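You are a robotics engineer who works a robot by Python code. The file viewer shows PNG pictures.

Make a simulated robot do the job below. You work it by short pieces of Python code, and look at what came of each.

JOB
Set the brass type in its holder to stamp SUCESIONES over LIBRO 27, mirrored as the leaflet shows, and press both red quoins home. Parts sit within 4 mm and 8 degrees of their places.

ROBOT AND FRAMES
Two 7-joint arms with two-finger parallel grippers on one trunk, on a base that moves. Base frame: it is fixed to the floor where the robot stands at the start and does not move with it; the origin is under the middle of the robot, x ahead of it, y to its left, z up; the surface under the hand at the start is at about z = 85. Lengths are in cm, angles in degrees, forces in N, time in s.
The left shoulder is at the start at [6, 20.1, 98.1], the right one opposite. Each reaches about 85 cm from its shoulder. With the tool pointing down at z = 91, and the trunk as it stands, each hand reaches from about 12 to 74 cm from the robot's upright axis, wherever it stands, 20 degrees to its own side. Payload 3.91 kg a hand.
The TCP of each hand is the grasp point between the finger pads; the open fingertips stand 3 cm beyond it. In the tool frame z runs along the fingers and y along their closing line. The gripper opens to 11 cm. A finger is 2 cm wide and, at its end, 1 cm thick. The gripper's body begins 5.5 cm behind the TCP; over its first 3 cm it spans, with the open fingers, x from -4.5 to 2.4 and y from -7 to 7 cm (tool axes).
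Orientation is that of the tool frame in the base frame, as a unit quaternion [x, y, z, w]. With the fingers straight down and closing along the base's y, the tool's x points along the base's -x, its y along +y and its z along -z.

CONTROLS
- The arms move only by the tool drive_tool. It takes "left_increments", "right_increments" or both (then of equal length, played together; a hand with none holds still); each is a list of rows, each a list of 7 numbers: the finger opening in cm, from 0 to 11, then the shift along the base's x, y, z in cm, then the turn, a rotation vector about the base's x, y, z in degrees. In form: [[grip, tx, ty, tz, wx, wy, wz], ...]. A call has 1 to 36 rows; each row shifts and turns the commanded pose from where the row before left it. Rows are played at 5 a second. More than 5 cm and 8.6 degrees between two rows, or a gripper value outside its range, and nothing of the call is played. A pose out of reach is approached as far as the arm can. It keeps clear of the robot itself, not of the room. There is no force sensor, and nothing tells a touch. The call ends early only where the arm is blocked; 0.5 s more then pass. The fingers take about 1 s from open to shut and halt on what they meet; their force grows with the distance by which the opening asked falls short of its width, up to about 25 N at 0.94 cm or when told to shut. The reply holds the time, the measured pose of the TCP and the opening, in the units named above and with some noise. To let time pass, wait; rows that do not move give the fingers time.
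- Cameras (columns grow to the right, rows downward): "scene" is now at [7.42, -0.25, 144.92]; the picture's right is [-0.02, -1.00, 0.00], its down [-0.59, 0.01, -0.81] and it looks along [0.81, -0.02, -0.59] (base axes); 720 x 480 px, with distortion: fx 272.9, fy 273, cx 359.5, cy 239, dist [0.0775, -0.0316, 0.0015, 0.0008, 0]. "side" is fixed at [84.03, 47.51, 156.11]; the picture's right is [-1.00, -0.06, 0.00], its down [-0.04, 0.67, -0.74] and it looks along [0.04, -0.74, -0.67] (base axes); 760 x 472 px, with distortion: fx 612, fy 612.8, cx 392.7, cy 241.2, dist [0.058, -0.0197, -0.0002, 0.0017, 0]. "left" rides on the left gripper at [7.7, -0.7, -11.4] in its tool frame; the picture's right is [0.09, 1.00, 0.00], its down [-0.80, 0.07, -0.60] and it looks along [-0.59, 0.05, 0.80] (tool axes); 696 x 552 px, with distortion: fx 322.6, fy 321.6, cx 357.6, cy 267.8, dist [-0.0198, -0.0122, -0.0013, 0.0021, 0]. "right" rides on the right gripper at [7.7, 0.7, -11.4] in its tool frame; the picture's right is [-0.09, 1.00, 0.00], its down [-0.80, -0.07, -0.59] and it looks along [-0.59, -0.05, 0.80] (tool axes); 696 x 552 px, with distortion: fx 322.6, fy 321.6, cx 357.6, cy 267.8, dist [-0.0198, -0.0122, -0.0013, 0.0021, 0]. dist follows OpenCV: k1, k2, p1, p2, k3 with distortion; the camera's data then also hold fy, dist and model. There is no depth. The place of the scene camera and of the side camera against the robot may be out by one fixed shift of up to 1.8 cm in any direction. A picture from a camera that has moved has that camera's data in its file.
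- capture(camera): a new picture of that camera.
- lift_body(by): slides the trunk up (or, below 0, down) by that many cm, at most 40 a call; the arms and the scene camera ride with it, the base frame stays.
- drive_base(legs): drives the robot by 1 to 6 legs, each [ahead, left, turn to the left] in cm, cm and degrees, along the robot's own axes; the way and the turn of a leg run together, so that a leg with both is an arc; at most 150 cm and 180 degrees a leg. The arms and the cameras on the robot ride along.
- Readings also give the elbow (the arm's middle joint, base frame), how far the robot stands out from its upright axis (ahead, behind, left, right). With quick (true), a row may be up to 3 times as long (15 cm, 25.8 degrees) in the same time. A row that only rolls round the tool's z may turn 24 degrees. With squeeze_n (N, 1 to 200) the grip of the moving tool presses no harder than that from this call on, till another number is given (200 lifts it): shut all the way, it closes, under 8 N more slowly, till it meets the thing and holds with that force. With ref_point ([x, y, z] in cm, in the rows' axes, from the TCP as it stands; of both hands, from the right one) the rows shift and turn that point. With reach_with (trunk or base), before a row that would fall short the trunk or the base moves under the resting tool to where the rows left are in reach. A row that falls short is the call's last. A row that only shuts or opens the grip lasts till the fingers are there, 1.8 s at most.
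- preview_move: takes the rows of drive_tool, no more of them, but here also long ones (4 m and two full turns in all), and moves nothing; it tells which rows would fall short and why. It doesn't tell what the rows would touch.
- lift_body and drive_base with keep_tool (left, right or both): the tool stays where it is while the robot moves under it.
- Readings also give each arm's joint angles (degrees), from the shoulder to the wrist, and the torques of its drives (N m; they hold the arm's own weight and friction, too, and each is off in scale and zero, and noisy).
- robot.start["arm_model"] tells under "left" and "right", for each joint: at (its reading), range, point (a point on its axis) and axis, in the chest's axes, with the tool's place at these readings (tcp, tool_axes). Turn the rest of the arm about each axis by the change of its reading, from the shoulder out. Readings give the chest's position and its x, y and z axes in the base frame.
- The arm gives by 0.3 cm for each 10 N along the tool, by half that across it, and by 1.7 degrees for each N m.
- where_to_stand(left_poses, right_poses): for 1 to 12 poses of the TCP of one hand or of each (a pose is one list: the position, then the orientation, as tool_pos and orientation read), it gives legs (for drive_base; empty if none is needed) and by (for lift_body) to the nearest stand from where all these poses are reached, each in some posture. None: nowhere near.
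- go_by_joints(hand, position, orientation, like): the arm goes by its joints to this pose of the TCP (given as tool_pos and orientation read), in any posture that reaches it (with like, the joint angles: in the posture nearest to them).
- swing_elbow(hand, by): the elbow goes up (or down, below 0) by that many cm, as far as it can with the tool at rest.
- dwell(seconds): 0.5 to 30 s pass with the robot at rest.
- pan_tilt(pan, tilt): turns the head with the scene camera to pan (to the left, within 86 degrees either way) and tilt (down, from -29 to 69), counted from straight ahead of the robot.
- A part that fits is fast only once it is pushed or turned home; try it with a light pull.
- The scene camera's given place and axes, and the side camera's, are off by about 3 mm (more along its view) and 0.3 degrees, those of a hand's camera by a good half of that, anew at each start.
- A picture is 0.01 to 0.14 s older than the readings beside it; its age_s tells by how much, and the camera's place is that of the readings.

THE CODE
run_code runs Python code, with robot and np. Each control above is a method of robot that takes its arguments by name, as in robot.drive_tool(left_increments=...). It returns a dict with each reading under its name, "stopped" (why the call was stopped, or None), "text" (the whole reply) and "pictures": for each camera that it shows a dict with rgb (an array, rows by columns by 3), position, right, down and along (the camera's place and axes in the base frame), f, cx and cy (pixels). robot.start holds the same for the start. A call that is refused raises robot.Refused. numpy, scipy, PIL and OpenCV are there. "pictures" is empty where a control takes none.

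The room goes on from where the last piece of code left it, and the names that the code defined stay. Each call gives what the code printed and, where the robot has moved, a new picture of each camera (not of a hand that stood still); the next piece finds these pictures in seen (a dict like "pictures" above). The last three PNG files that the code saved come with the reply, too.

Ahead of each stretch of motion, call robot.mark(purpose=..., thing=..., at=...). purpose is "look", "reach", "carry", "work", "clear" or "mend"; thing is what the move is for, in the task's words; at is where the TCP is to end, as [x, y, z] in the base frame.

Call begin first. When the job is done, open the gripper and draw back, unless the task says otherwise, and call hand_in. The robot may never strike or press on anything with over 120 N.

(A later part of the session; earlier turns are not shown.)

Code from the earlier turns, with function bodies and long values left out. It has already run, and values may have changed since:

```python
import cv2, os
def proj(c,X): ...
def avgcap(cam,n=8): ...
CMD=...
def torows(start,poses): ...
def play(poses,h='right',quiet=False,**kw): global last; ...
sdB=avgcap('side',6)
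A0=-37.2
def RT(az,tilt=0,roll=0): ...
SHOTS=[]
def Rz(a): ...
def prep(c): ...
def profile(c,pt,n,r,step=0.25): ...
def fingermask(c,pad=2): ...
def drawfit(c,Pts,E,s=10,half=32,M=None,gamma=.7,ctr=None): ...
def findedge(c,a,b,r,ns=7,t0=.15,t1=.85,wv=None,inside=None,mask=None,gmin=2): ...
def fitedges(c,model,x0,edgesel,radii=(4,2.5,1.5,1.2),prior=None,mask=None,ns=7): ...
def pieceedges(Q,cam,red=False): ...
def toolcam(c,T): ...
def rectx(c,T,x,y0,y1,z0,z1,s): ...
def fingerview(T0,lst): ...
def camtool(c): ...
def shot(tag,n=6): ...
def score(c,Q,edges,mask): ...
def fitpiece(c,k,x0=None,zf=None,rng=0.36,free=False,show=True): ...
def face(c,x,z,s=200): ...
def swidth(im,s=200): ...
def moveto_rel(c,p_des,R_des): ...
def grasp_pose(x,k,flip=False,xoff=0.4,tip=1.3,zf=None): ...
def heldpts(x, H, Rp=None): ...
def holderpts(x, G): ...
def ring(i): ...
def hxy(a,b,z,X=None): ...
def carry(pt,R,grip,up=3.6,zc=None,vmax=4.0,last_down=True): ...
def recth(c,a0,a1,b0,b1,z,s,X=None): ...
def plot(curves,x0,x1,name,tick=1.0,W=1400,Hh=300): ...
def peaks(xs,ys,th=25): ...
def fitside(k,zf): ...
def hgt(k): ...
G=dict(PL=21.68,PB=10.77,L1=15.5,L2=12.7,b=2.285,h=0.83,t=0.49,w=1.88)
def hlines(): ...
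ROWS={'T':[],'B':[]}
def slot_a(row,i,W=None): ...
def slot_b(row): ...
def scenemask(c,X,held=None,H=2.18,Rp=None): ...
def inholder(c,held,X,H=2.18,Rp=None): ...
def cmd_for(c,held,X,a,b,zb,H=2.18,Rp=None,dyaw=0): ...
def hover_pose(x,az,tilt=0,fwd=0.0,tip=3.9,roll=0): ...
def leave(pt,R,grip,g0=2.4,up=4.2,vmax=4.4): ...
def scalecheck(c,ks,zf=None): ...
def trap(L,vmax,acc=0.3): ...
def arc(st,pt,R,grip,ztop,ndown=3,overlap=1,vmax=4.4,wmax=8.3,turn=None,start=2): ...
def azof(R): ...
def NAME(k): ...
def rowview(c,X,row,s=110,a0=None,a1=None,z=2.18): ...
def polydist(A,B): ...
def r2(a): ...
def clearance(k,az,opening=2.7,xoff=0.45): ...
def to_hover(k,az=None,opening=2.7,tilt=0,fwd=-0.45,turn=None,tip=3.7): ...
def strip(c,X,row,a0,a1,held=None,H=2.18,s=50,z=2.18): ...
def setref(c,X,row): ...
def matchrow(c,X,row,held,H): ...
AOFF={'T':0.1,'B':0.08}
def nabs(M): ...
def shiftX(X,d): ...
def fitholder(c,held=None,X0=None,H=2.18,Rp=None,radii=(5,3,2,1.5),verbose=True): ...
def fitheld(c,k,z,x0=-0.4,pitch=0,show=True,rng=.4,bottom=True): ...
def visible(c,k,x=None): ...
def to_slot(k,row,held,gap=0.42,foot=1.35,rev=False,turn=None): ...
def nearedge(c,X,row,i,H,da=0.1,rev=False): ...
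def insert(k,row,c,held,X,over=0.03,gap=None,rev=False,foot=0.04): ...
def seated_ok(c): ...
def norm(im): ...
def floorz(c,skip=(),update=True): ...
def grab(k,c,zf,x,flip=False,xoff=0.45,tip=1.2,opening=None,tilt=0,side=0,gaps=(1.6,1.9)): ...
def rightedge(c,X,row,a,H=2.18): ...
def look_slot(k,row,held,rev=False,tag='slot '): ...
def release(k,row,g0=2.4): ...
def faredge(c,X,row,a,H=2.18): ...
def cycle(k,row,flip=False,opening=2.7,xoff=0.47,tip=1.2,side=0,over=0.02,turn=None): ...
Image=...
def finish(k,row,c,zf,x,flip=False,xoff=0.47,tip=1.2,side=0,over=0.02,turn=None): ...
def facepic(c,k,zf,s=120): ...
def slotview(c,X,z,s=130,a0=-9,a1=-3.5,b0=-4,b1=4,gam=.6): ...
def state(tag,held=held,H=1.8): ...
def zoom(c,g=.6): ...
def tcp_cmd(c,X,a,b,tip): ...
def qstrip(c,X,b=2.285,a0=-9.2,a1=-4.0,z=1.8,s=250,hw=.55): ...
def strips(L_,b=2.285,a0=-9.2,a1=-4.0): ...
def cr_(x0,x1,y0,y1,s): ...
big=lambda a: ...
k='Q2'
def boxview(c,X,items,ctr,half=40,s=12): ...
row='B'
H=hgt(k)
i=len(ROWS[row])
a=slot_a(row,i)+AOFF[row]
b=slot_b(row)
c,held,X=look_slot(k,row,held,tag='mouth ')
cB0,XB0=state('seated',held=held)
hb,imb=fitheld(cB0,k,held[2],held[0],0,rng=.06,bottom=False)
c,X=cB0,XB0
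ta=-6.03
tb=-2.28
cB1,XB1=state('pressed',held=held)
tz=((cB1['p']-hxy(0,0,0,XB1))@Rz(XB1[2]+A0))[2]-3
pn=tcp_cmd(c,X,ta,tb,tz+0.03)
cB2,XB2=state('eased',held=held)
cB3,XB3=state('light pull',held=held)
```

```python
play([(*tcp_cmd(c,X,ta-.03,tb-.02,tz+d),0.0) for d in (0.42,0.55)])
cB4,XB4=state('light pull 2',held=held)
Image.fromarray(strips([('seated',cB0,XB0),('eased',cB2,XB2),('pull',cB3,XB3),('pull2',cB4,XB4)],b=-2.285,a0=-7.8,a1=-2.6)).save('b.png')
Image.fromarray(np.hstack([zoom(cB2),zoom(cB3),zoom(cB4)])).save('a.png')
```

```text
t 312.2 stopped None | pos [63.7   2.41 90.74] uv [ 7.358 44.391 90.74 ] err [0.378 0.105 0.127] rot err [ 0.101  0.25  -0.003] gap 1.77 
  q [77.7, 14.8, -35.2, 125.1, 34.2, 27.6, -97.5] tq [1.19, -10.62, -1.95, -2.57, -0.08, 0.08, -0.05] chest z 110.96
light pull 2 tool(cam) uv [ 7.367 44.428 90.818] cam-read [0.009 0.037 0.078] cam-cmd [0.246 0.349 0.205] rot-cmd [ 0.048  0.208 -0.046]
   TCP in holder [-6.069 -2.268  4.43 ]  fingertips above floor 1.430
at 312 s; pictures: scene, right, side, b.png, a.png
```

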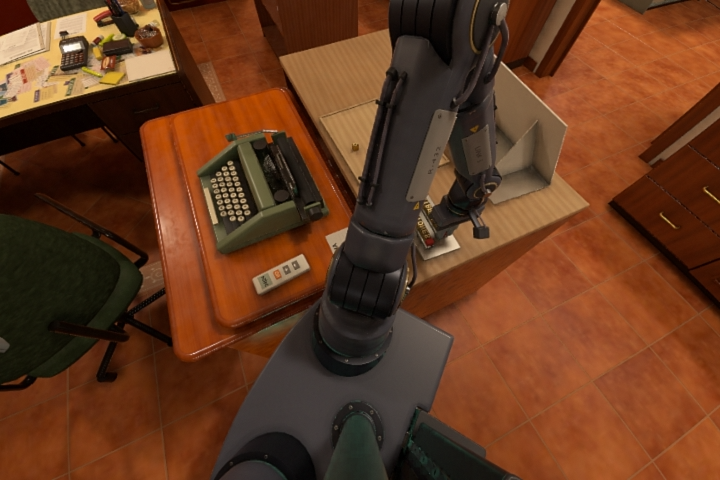

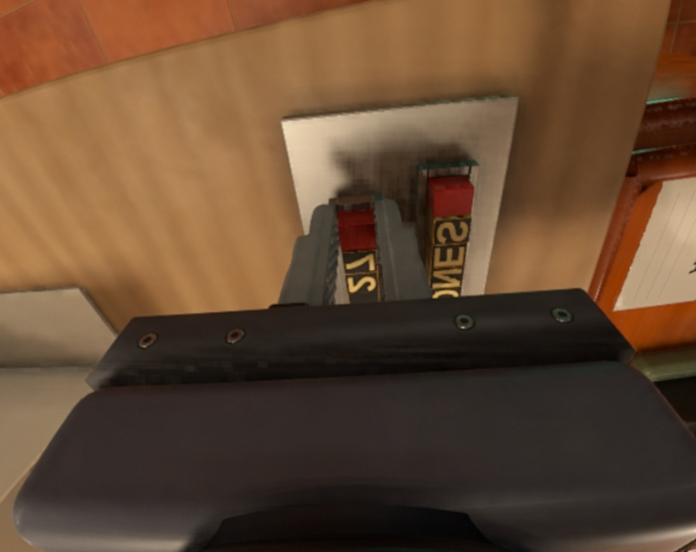

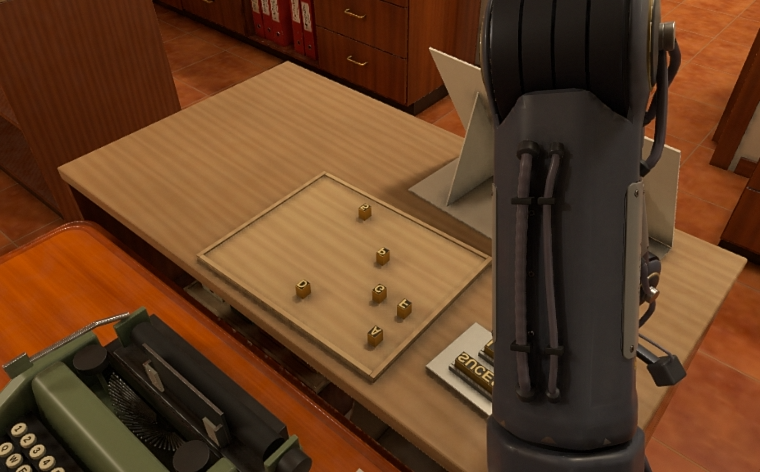

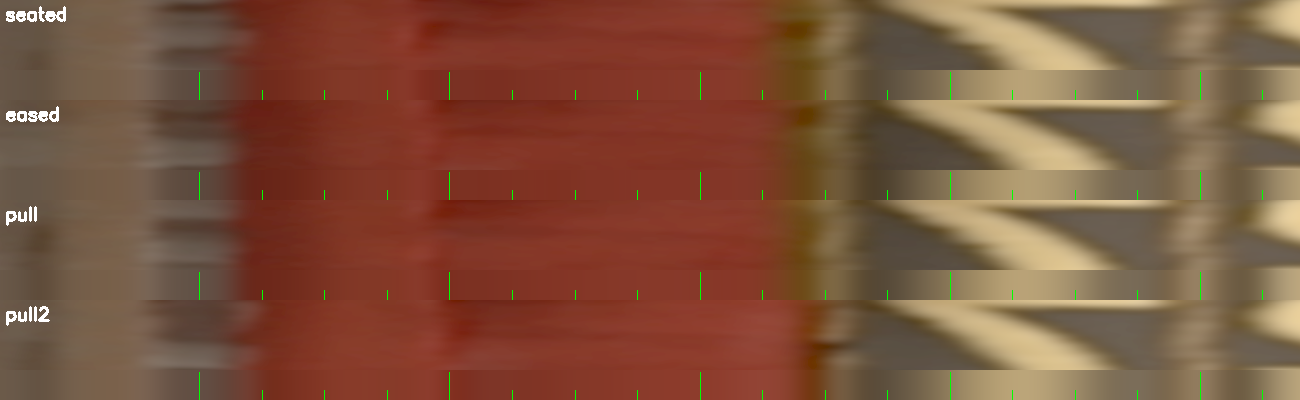

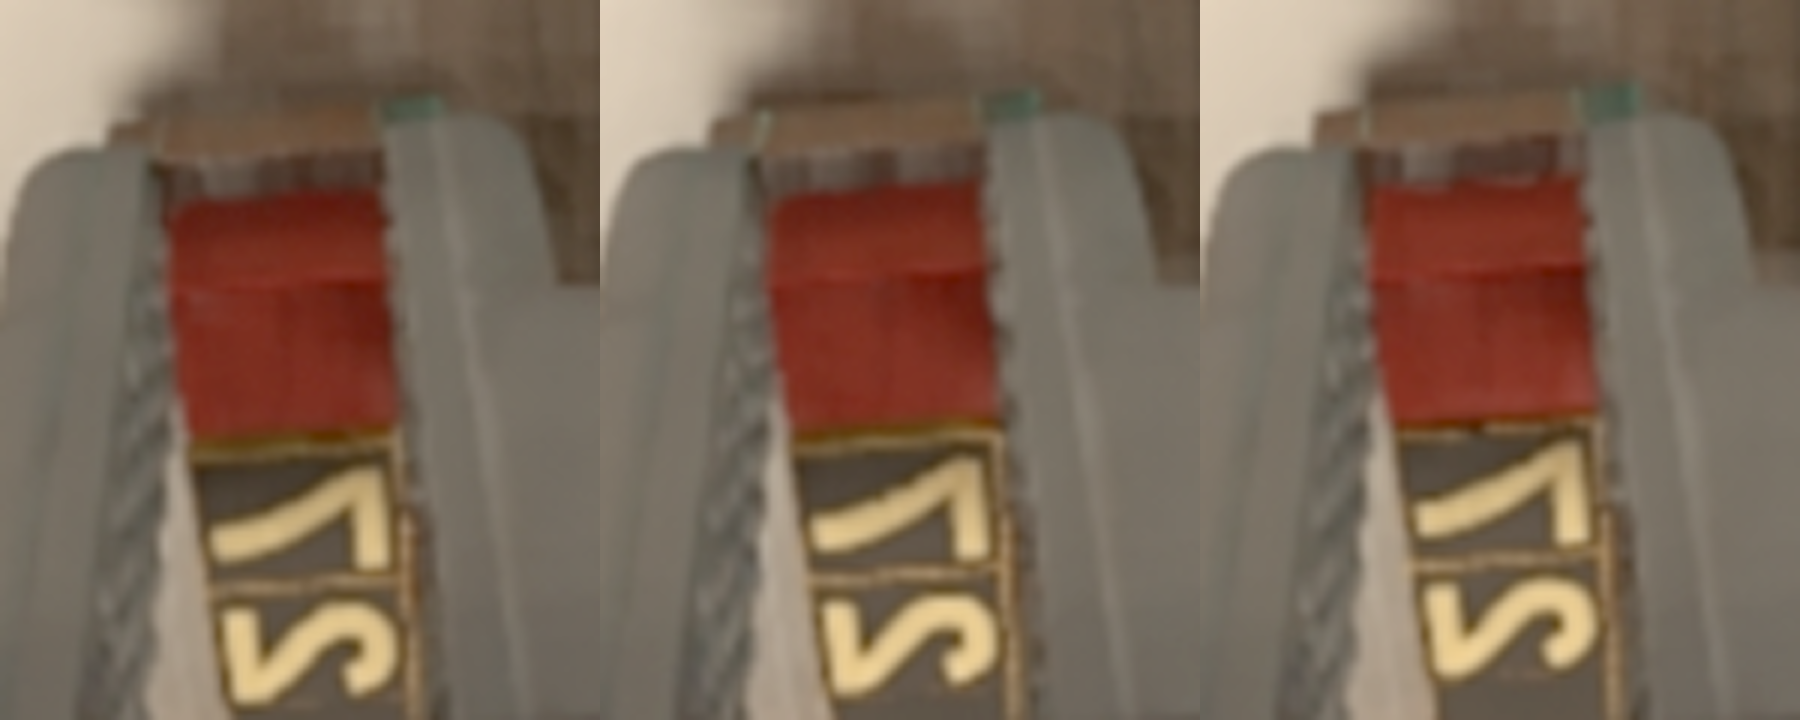

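```python
c,X=cB4,XB4; ta=-6.07; tb=-2.285
play([(*tcp_cmd(c,X,ta,tb,tp),0.0) for tp in (1.3,1.18,1.15,1.15,0.75,0.35,0.15)],squeeze_n=25)
cC1,XC1=state('pressed',held=held)
tz=((cC1['p']-hxy(0,0,0,XC1))@Rz(XC1[2]+A0))[2]-3
pn=tcp_cmd(c,X,ta,tb,tz+0.08)
play([(*tcp_cmd(c,X,ta,tb,0.6),0.0),(*pn,0.0)],quiet=True)
play([(*pn,0.0)]*8,squeeze_n=1.5)
cC2,XC2=state('eased',held=held)
play([(*tcp_cmd(c,X,ta,tb,tz+d),0.0) for d in (0.26,0.42)])
cC3,XC3=state('light pull',held=held)
Image.fromarray(strips([('seated',cB0,XB0),('pressed',cC1,XC1),('eased',cC2,XC2),('pull',cC3,XC3)],b=-2.285,a0=-7.8,a1=-2.6)).save('b.png')
Image.fromarray(np.hstack([zoom(cC1),zoom(cC2),zoom(cC3)])).save('a.png')
```

```text
t 313.8 stopped None | pos [63.68  2.48 90.29] uv [ 7.3   44.435 90.29 ] err [0.37  0.187 0.957] rot err [-0.074 -0.114 -0.115] gap 1.71 
  q [80.1, 16.0, -33.3, 124.8, 37.3, 27.4, -100.8] tq [0.44, -4.78, -0.72, 0.21, -0.2, -0.33, -0.05] chest z 111.14
pressed tool(cam) uv [ 7.232 44.388 90.216] cam-read [-0.068 -0.046 -0.074] cam-cmd [0.114 0.326 0.883] rot-cmd [-0.121 -0.218 -0.228]
   TCP in holder [-6.09  -2.296  3.912]  fingertips above floor 0.912
t 316.3 stopped None | pos [63.59  2.49 90.24] uv [ 7.222 44.388 90.24 ] err [0.28  0.197 0.065] rot err [ 0.128  0.422 -0.115] gap 1.79 
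  q [78.6, 15.4, -34.4, 125.1, 35.3, 27.3, -98.6] tq [0.65, -10.23, -1.88, -2.61, -0.06, 0.01, -0.03] chest z 111.12
eased tool(cam) uv [ 7.396 44.328 90.512] cam-read [ 0.174 -0.06   0.272] cam-cmd [0.277 0.266 0.336] rot-cmd [ 0.277  0.379 -0.091]
   TCP in holder [-6.088 -2.29   4.101]  fingertips above floor 1.101
t 317.1 stopped None | pos [63.71  2.35 90.74] uv [ 7.403 44.349 90.74 ] err [0.4   0.057 0.225] rot err [ 0.168  0.53  -0.156] gap 1.79 
  q [78.1, 14.9, -35.0, 124.9, 34.2, 28.0, -97.7] tq [0.3, -10.85, -2.12, -2.75, -0.07, -0.28, 0.03] chest z 111.12
light pull tool(cam) uv [ 7.317 44.323 90.572] cam-read [-0.085 -0.027 -0.168] cam-cmd [0.199 0.261 0.057] rot-cmd [ 0.259  0.393 -0.122]
   TCP in holder [-6.06  -2.328  4.408]  fingertips above floor 1.408
at 317 s; pictures: scene, side, b.png, a.png
```

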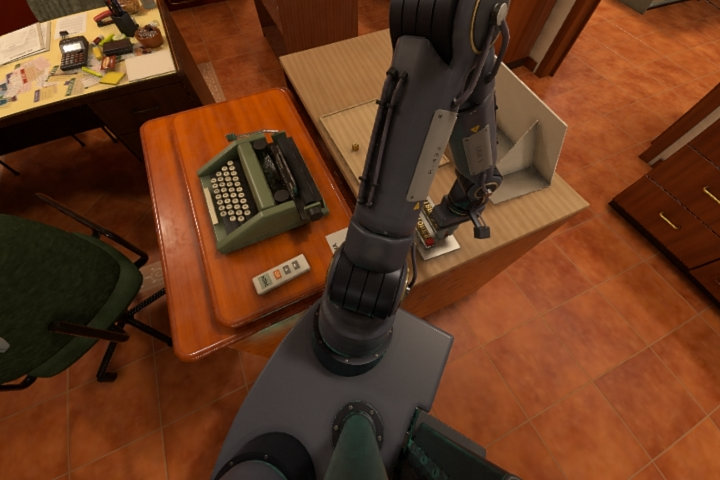

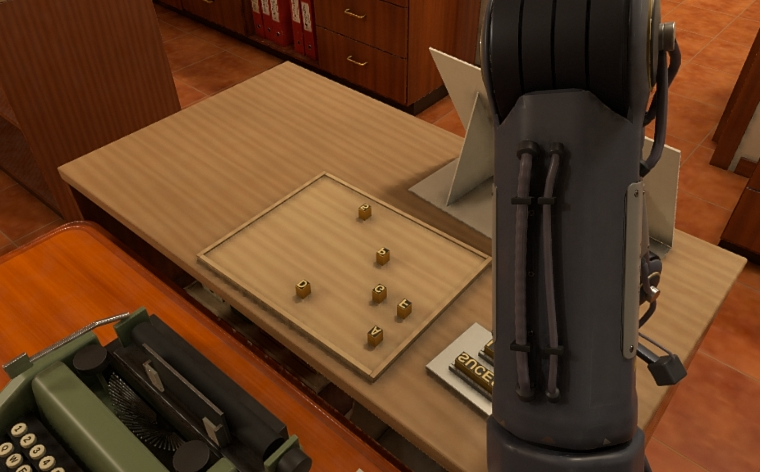

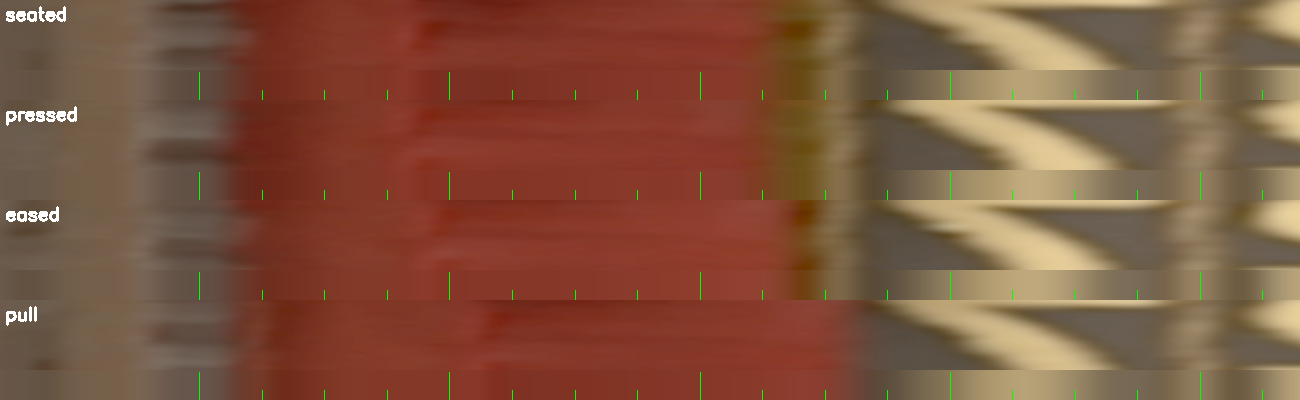

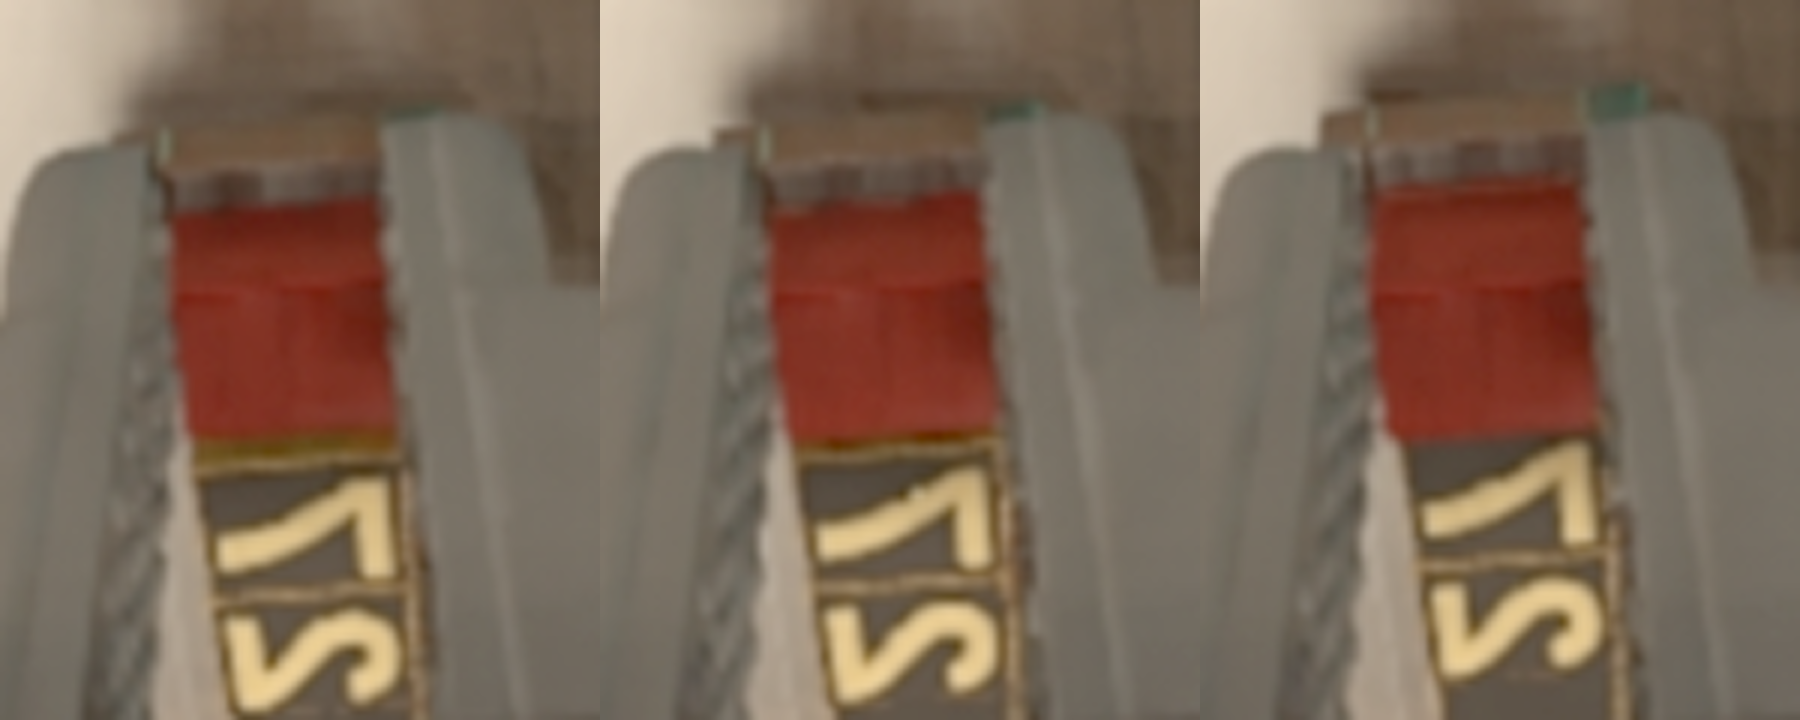

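```python
c,X=cC3,XC3
robot.mark(purpose='work',thing='red quoin of the bottom row',at=[float(v) for v in hxy(-5.98,-2.285,4.75)])
pa,Ra=tcp_cmd(c,X,-6.09,-2.29,0.98)
ps=[(*tcp_cmd(c,X,-6.08,-2.29,1.15),0.0),(pa,Ra,0.0),(pa,Ra,2.4)]
ps+=[(*tcp_cmd(c,X,aa,-2.285,tp),g) for aa,tp,g in ((-6.08,1.5,2.4),(-6.04,2.1,2.4),(-6.0,2.35,2.4),(-6.0,2.35,0.0))]
play(ps,squeeze_n=12)
c_ab2,X_ab2=state('above',held=None)
c,X=c_ab2,X_ab2
t=(c['p']-hxy(0,0,0,X))@Rz(X[2]+A0); assert -6.25<t[0]<-5.82
ps=[(*tcp_cmd(c,X,-5.97,-2.285,tp),0.0) for tp in (2.0,1.7,1.25,0.8,0.4,0.15,0.15)]
play(ps)
c_p5,X_p5=state('pressing',held=None)
Image.fromarray(np.hstack([zoom(c_ab2),zoom(c_p5)])).save('a.png')
```

```text
t 320.2 stopped None | pos [63.71  2.22 91.7 ] uv [ 7.481 44.246 91.7  ] err [ 0.326 -0.066  0.243] rot err [0.285 0.138 0.09 ] gap 0.02 
  q [77.3, 13.1, -36.0, 124.8, 32.2, 29.4, -96.2] tq [0.12, -10.53, -1.88, -3.13, -0.11, 0.11, 0.03] chest z 111.12
above tool(cam) uv [ 7.447 44.354 91.6  ] cam-read [-0.034  0.108 -0.1  ] cam-cmd [0.265 0.253 0.143] rot-cmd [ 0.256  0.07  -0.026]
   TCP in holder [-5.946 -2.341  5.303]  fingertips above floor 2.303
t 321.7 stopped None | pos [63.78  2.42 91.17] uv [ 7.416 44.447 91.17 ] err [0.378 0.076 1.865] rot err [-0.804 -0.143  0.059] gap 0.02 
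  q [79.2, 14.3, -34.1, 125.1, 35.8, 27.6, -99.5] tq [-0.03, 3.33, -0.24, 3.46, -0.66, -0.58, 0.01] chest z 111.1
pressing tool(cam) uv [ 7.479 44.468 91.162] cam-read [ 0.063  0.02  -0.008] cam-cmd [0.318 0.309 1.857] rot-cmd [-0.822 -0.297  0.109]
   TCP in holder [-5.997 -2.238  4.788]  fingertips above floor 1.788
at 322 s; pictures: scene, right, left, side, a.png
```

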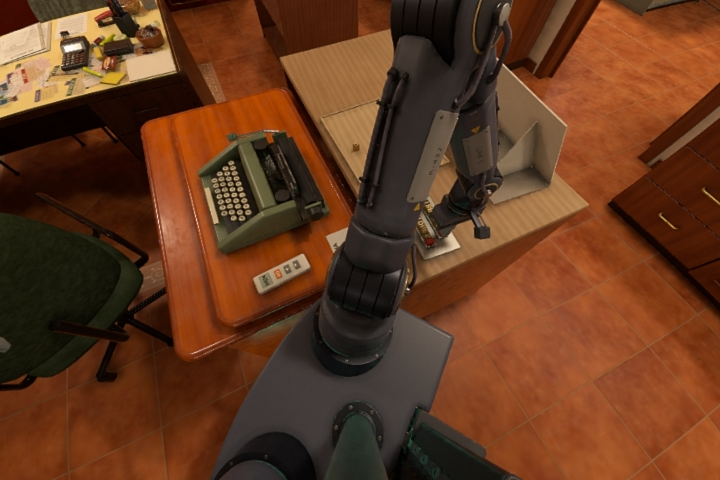

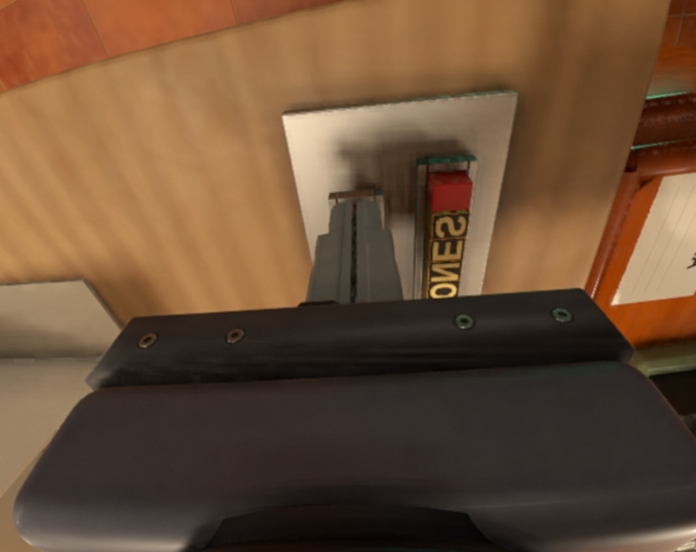

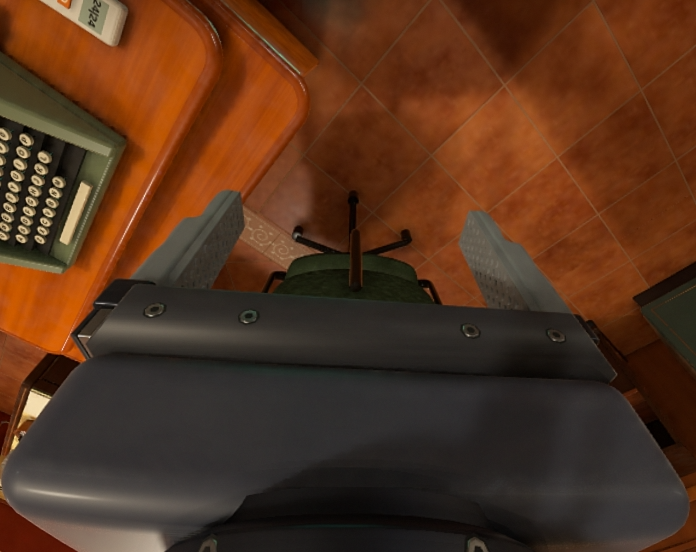

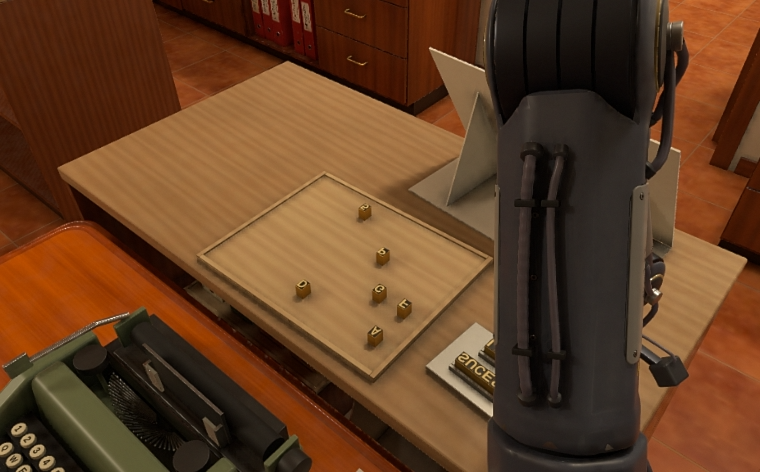

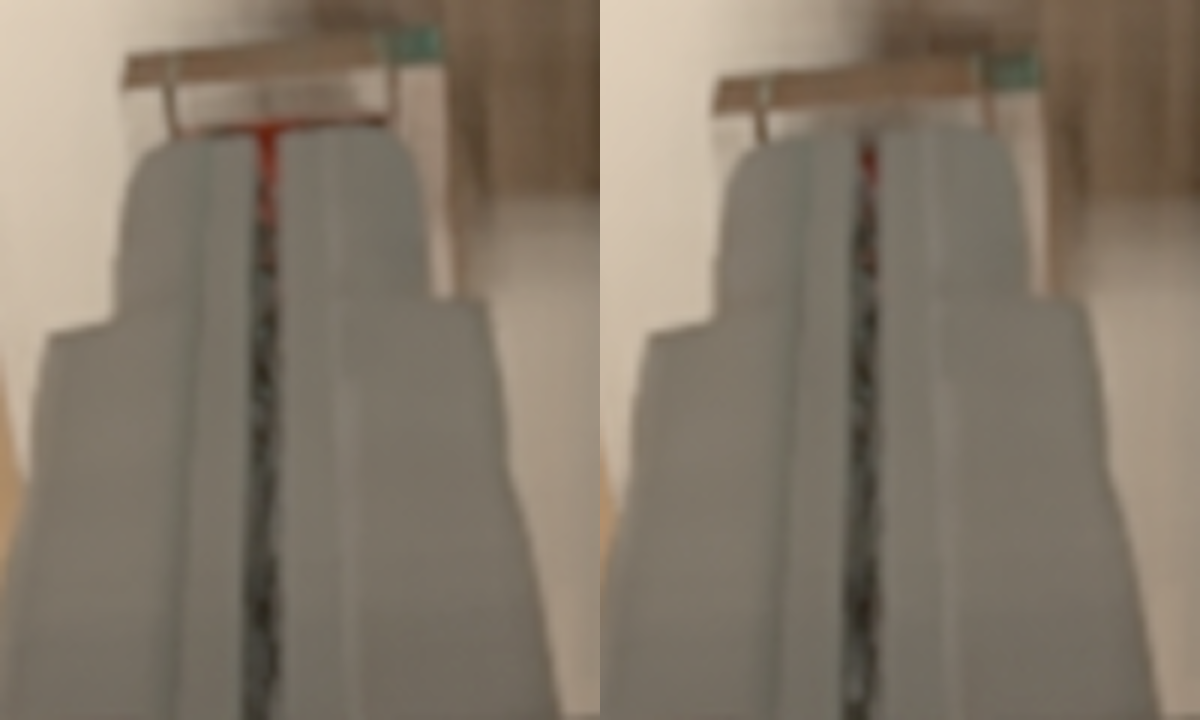

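```python
ROWS['B'].append('Q2'); c,X=c_ab2,X_ab2
way=[(-5.97,-2.285,0.9,0),(-5.97,-2.285,1.8,0),(-5.97,-2.285,3.0,0),(-5.7,-2.15,5.0,1.8),(-4.9,-1.7,7.2,4.0),(-3.6,-1.1,9.2,6.2),(-2.5,-0.7,10.4,8.0),(-2.1,-0.55,10.8,8.5)]
ps=[(*tcp_cmd(c,X,a_,b_,tp),g) for a_,b_,tp,g in way]
robot.mark(purpose='clear',thing='red quoin and type holder',at=[float(v) for v in ps[-1][0]])
r=robot.preview_move(right_increments=torows(CMD['right'],ps)); assert 'every row is in reach' in r['text'],r['text']
play(ps,squeeze_n=200)
cF=shot('final',n=16); XF,MF=fitholder(cF)
s=80; im=recth(cF,-9.5,9.5,-5,5,2.18,s,XF); im=(255*(im/255.)**.7).astype(np.uint8)
for row,n in (('T',11),('B',9)):
    Lr=G['L1'] if row=='T' else G['L2']
    for j in range(n+1):
        xx=int((Lr/2-.05-1.4*j+9.5)*s)
        for bb in (1,-1):
            y0=int((5-slot_b(row)-bb*1.0)*s); y1=int((5-slot_b(row)-bb*1.3)*s); cv2.line(im,(xx,y0),(xx,y1),(0,255,0),1)
Image.fromarray(im).save('a.png')
```

```text
t 324.4 stopped None | pos [67.6   1.22 99.96] uv [11.184 45.801 99.96 ] err [0.145 0.127 0.005] rot err [0.189 0.218 0.166] gap 8.52 
  q [63.6, -4.7, -36.5, 121.7, 0.9, 42.3, -59.7] tq [0.26, -6.78, -0.55, -4.47, 0.05, -0.06, -0.05] chest z 110.99
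final tool(cam) uv [11.286 45.723 99.927] cam-read [ 0.102 -0.078 -0.033] cam-cmd [ 0.141  0.111 -0.028] rot-cmd [0.255 0.215 0.145]
holder [13.585 46.167 -4.132 86.343] p-:-0.19(52) p+:-0.24(52) pR:0.31(24) pL:0.04(24) Tout:0.51(5) TstopL:-0.67(6) Bout:0.15(26) BstopL:-0.37(1)
at 324 s; pictures: scene, right, left, side, a.png
```

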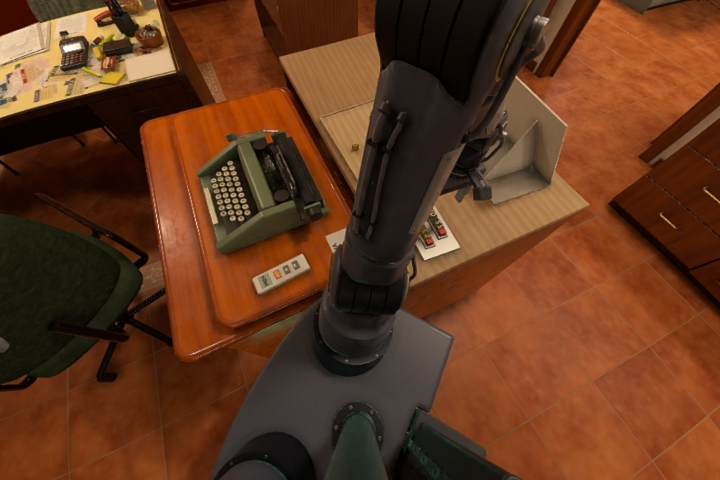

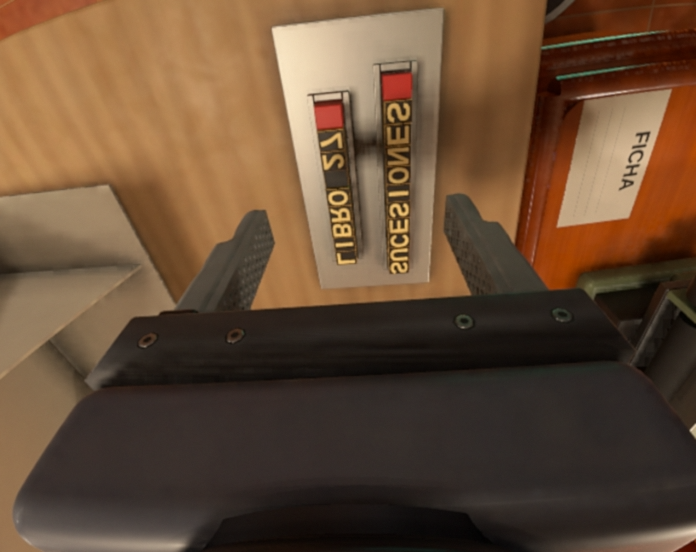

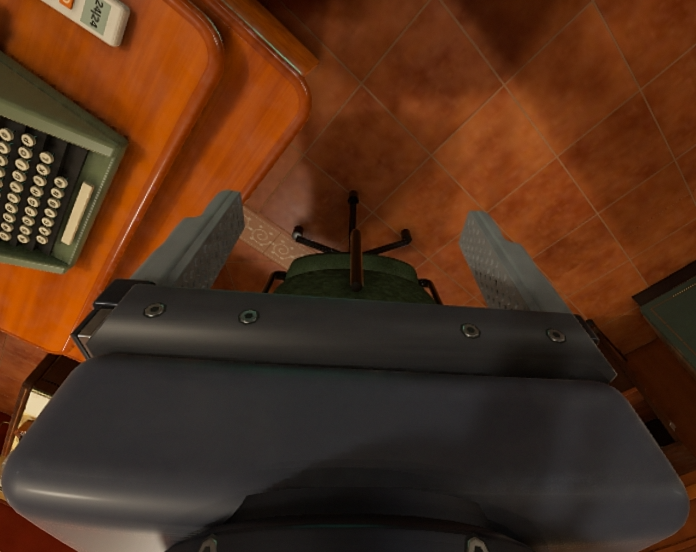

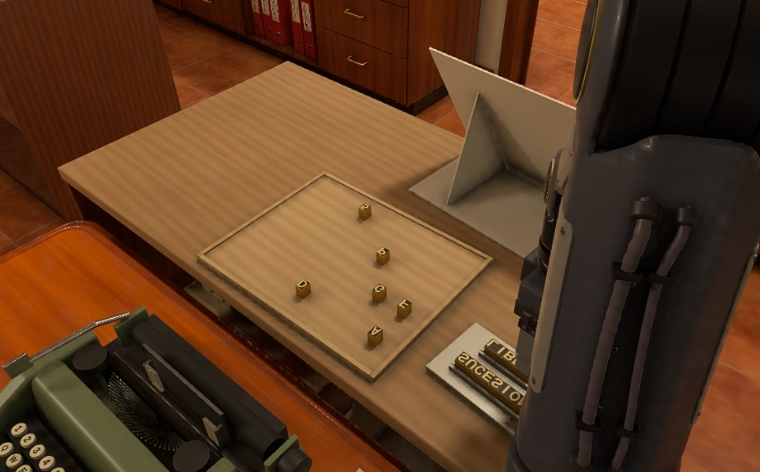

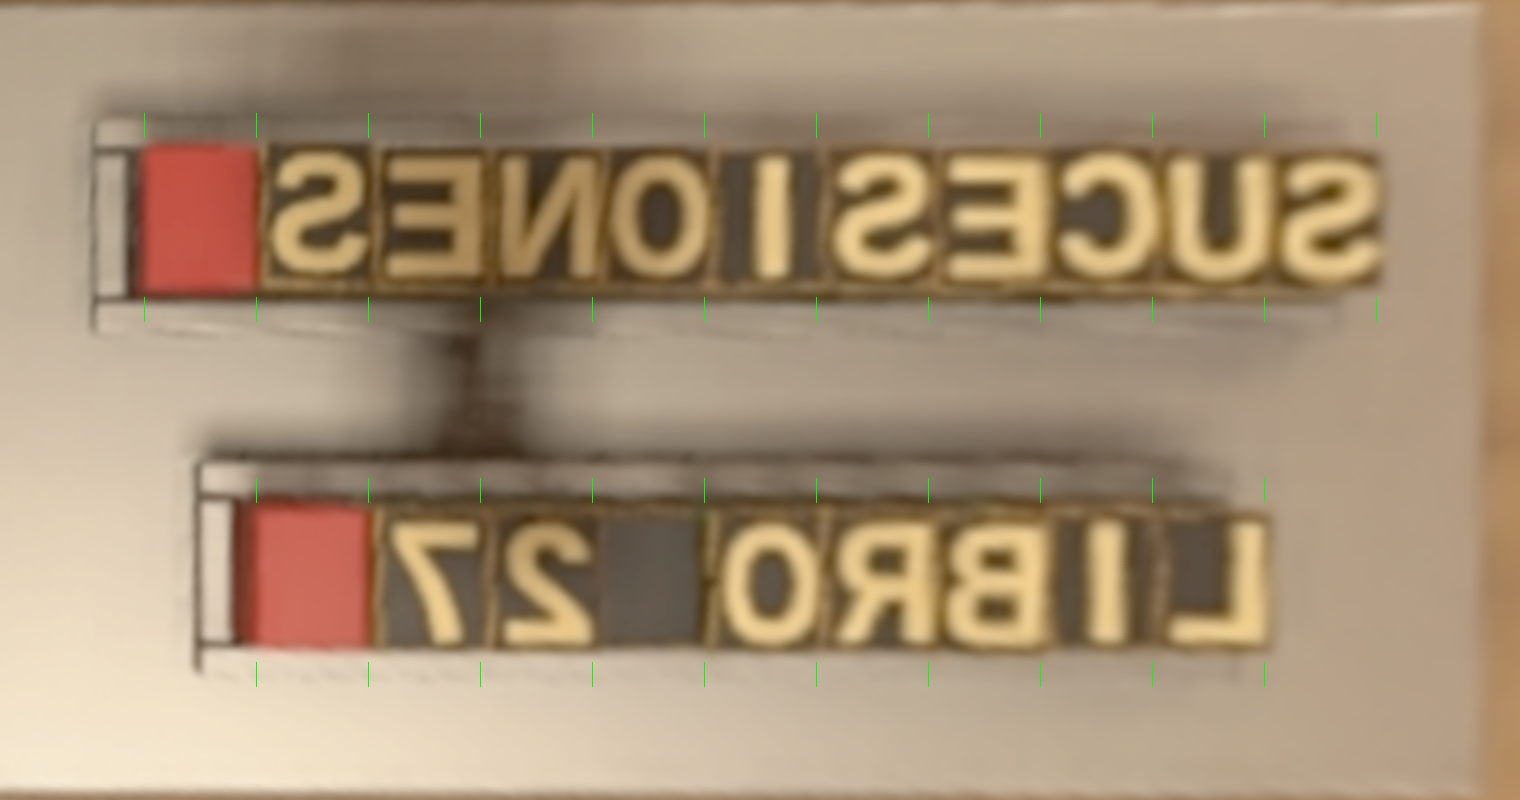

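```python
def face(c,X,row,i,da=0.03,s=150):
    a=slot_a(row,i)+da; b=slot_b(row); return recth(c,a-.8,a+.8,b-1.0,b+1.0,2.18,s,X)
ims=[]
for kk,i in (('S2',0),('S3',4),('S1',9)):
    cs_=[s_ for s_ in SHOTS if s_['tag'].startswith('released') and s_['tag'].split()[-1] in (kk,'slot1' if i==0 else kk)]
    c_=cs_[-1]; X_=c_['X'] if 'X' in c_ else fitholder(c_,verbose=False)[0]
    f=face(c_,X_,'T',i); ims.append(np.vstack([f,f[::-1,::-1]])); print(kk,c_['tag'])
Image.fromarray((255*(np.hstack(ims)/255.)**.7).astype(np.uint8)).save('a.png')
Image.fromarray(boxview(cF,XF,[(-6.9,2.285,1.82,1.39),(-5.5,-2.285,1.82,1.39),(-5.45,2.285,2.18,1.39),(-4.02,-2.285,2.18,1.39)],(365,100),half=60,s=9)).save('b.png')
s_=avgcap('side',8); print([n for n in ('sdA','sdB','sdC','sdF') if n in globals()])
Image.fromarray(np.vstack([cv2.resize(v['rgb'].astype(np.uint8)[150:400,180:540],None,fx=2,fy=2,interpolation=cv2.INTER_CUBIC) for v in (sdB,s_)])).save('c.png')
```

```text
S2 released slot1
S3 released S3
S1 released S1
['sdA', 'sdB', 'sdC', 'sdF']
at 324 s; pictures: a.png, b.png, c.png
```

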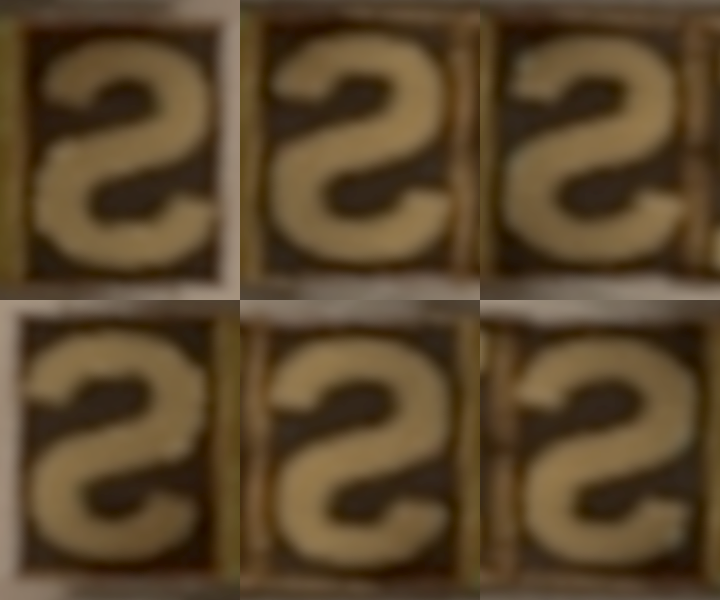

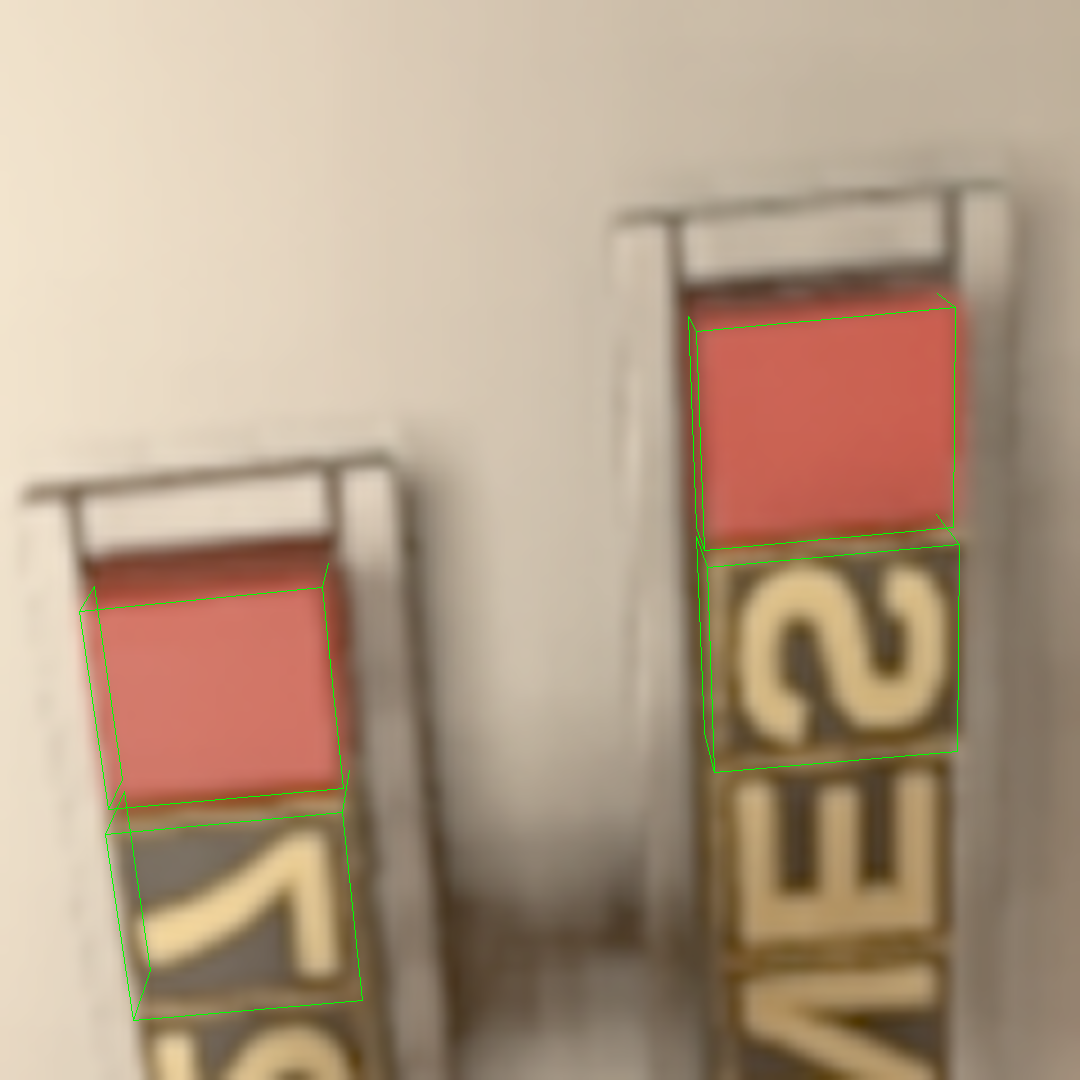

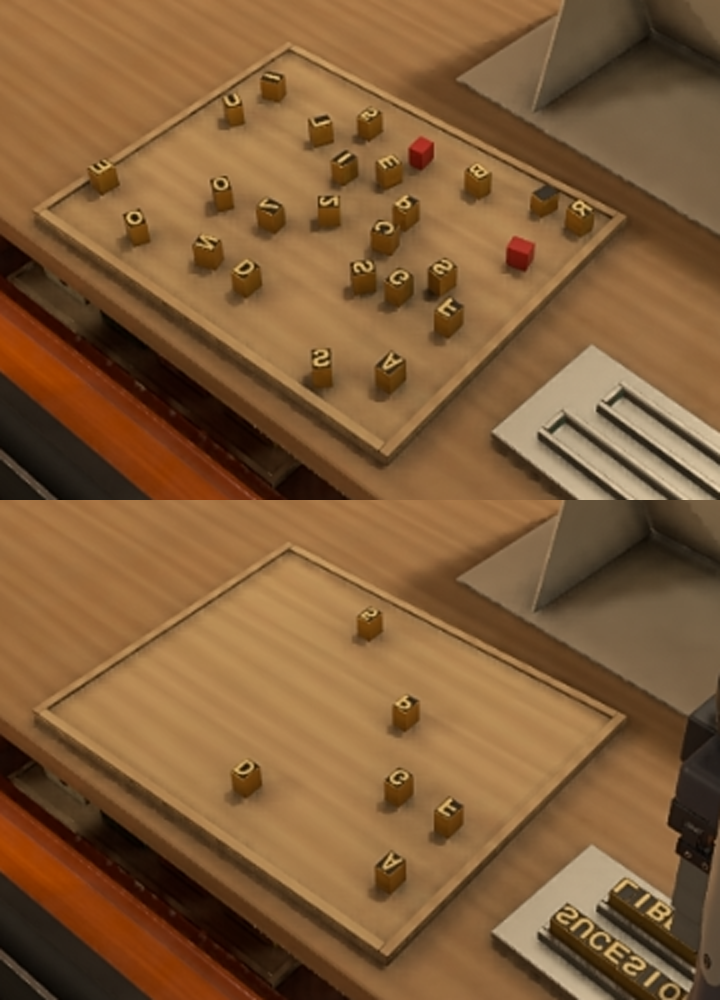

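Request:
hand_in()

```text
Handed in.
```

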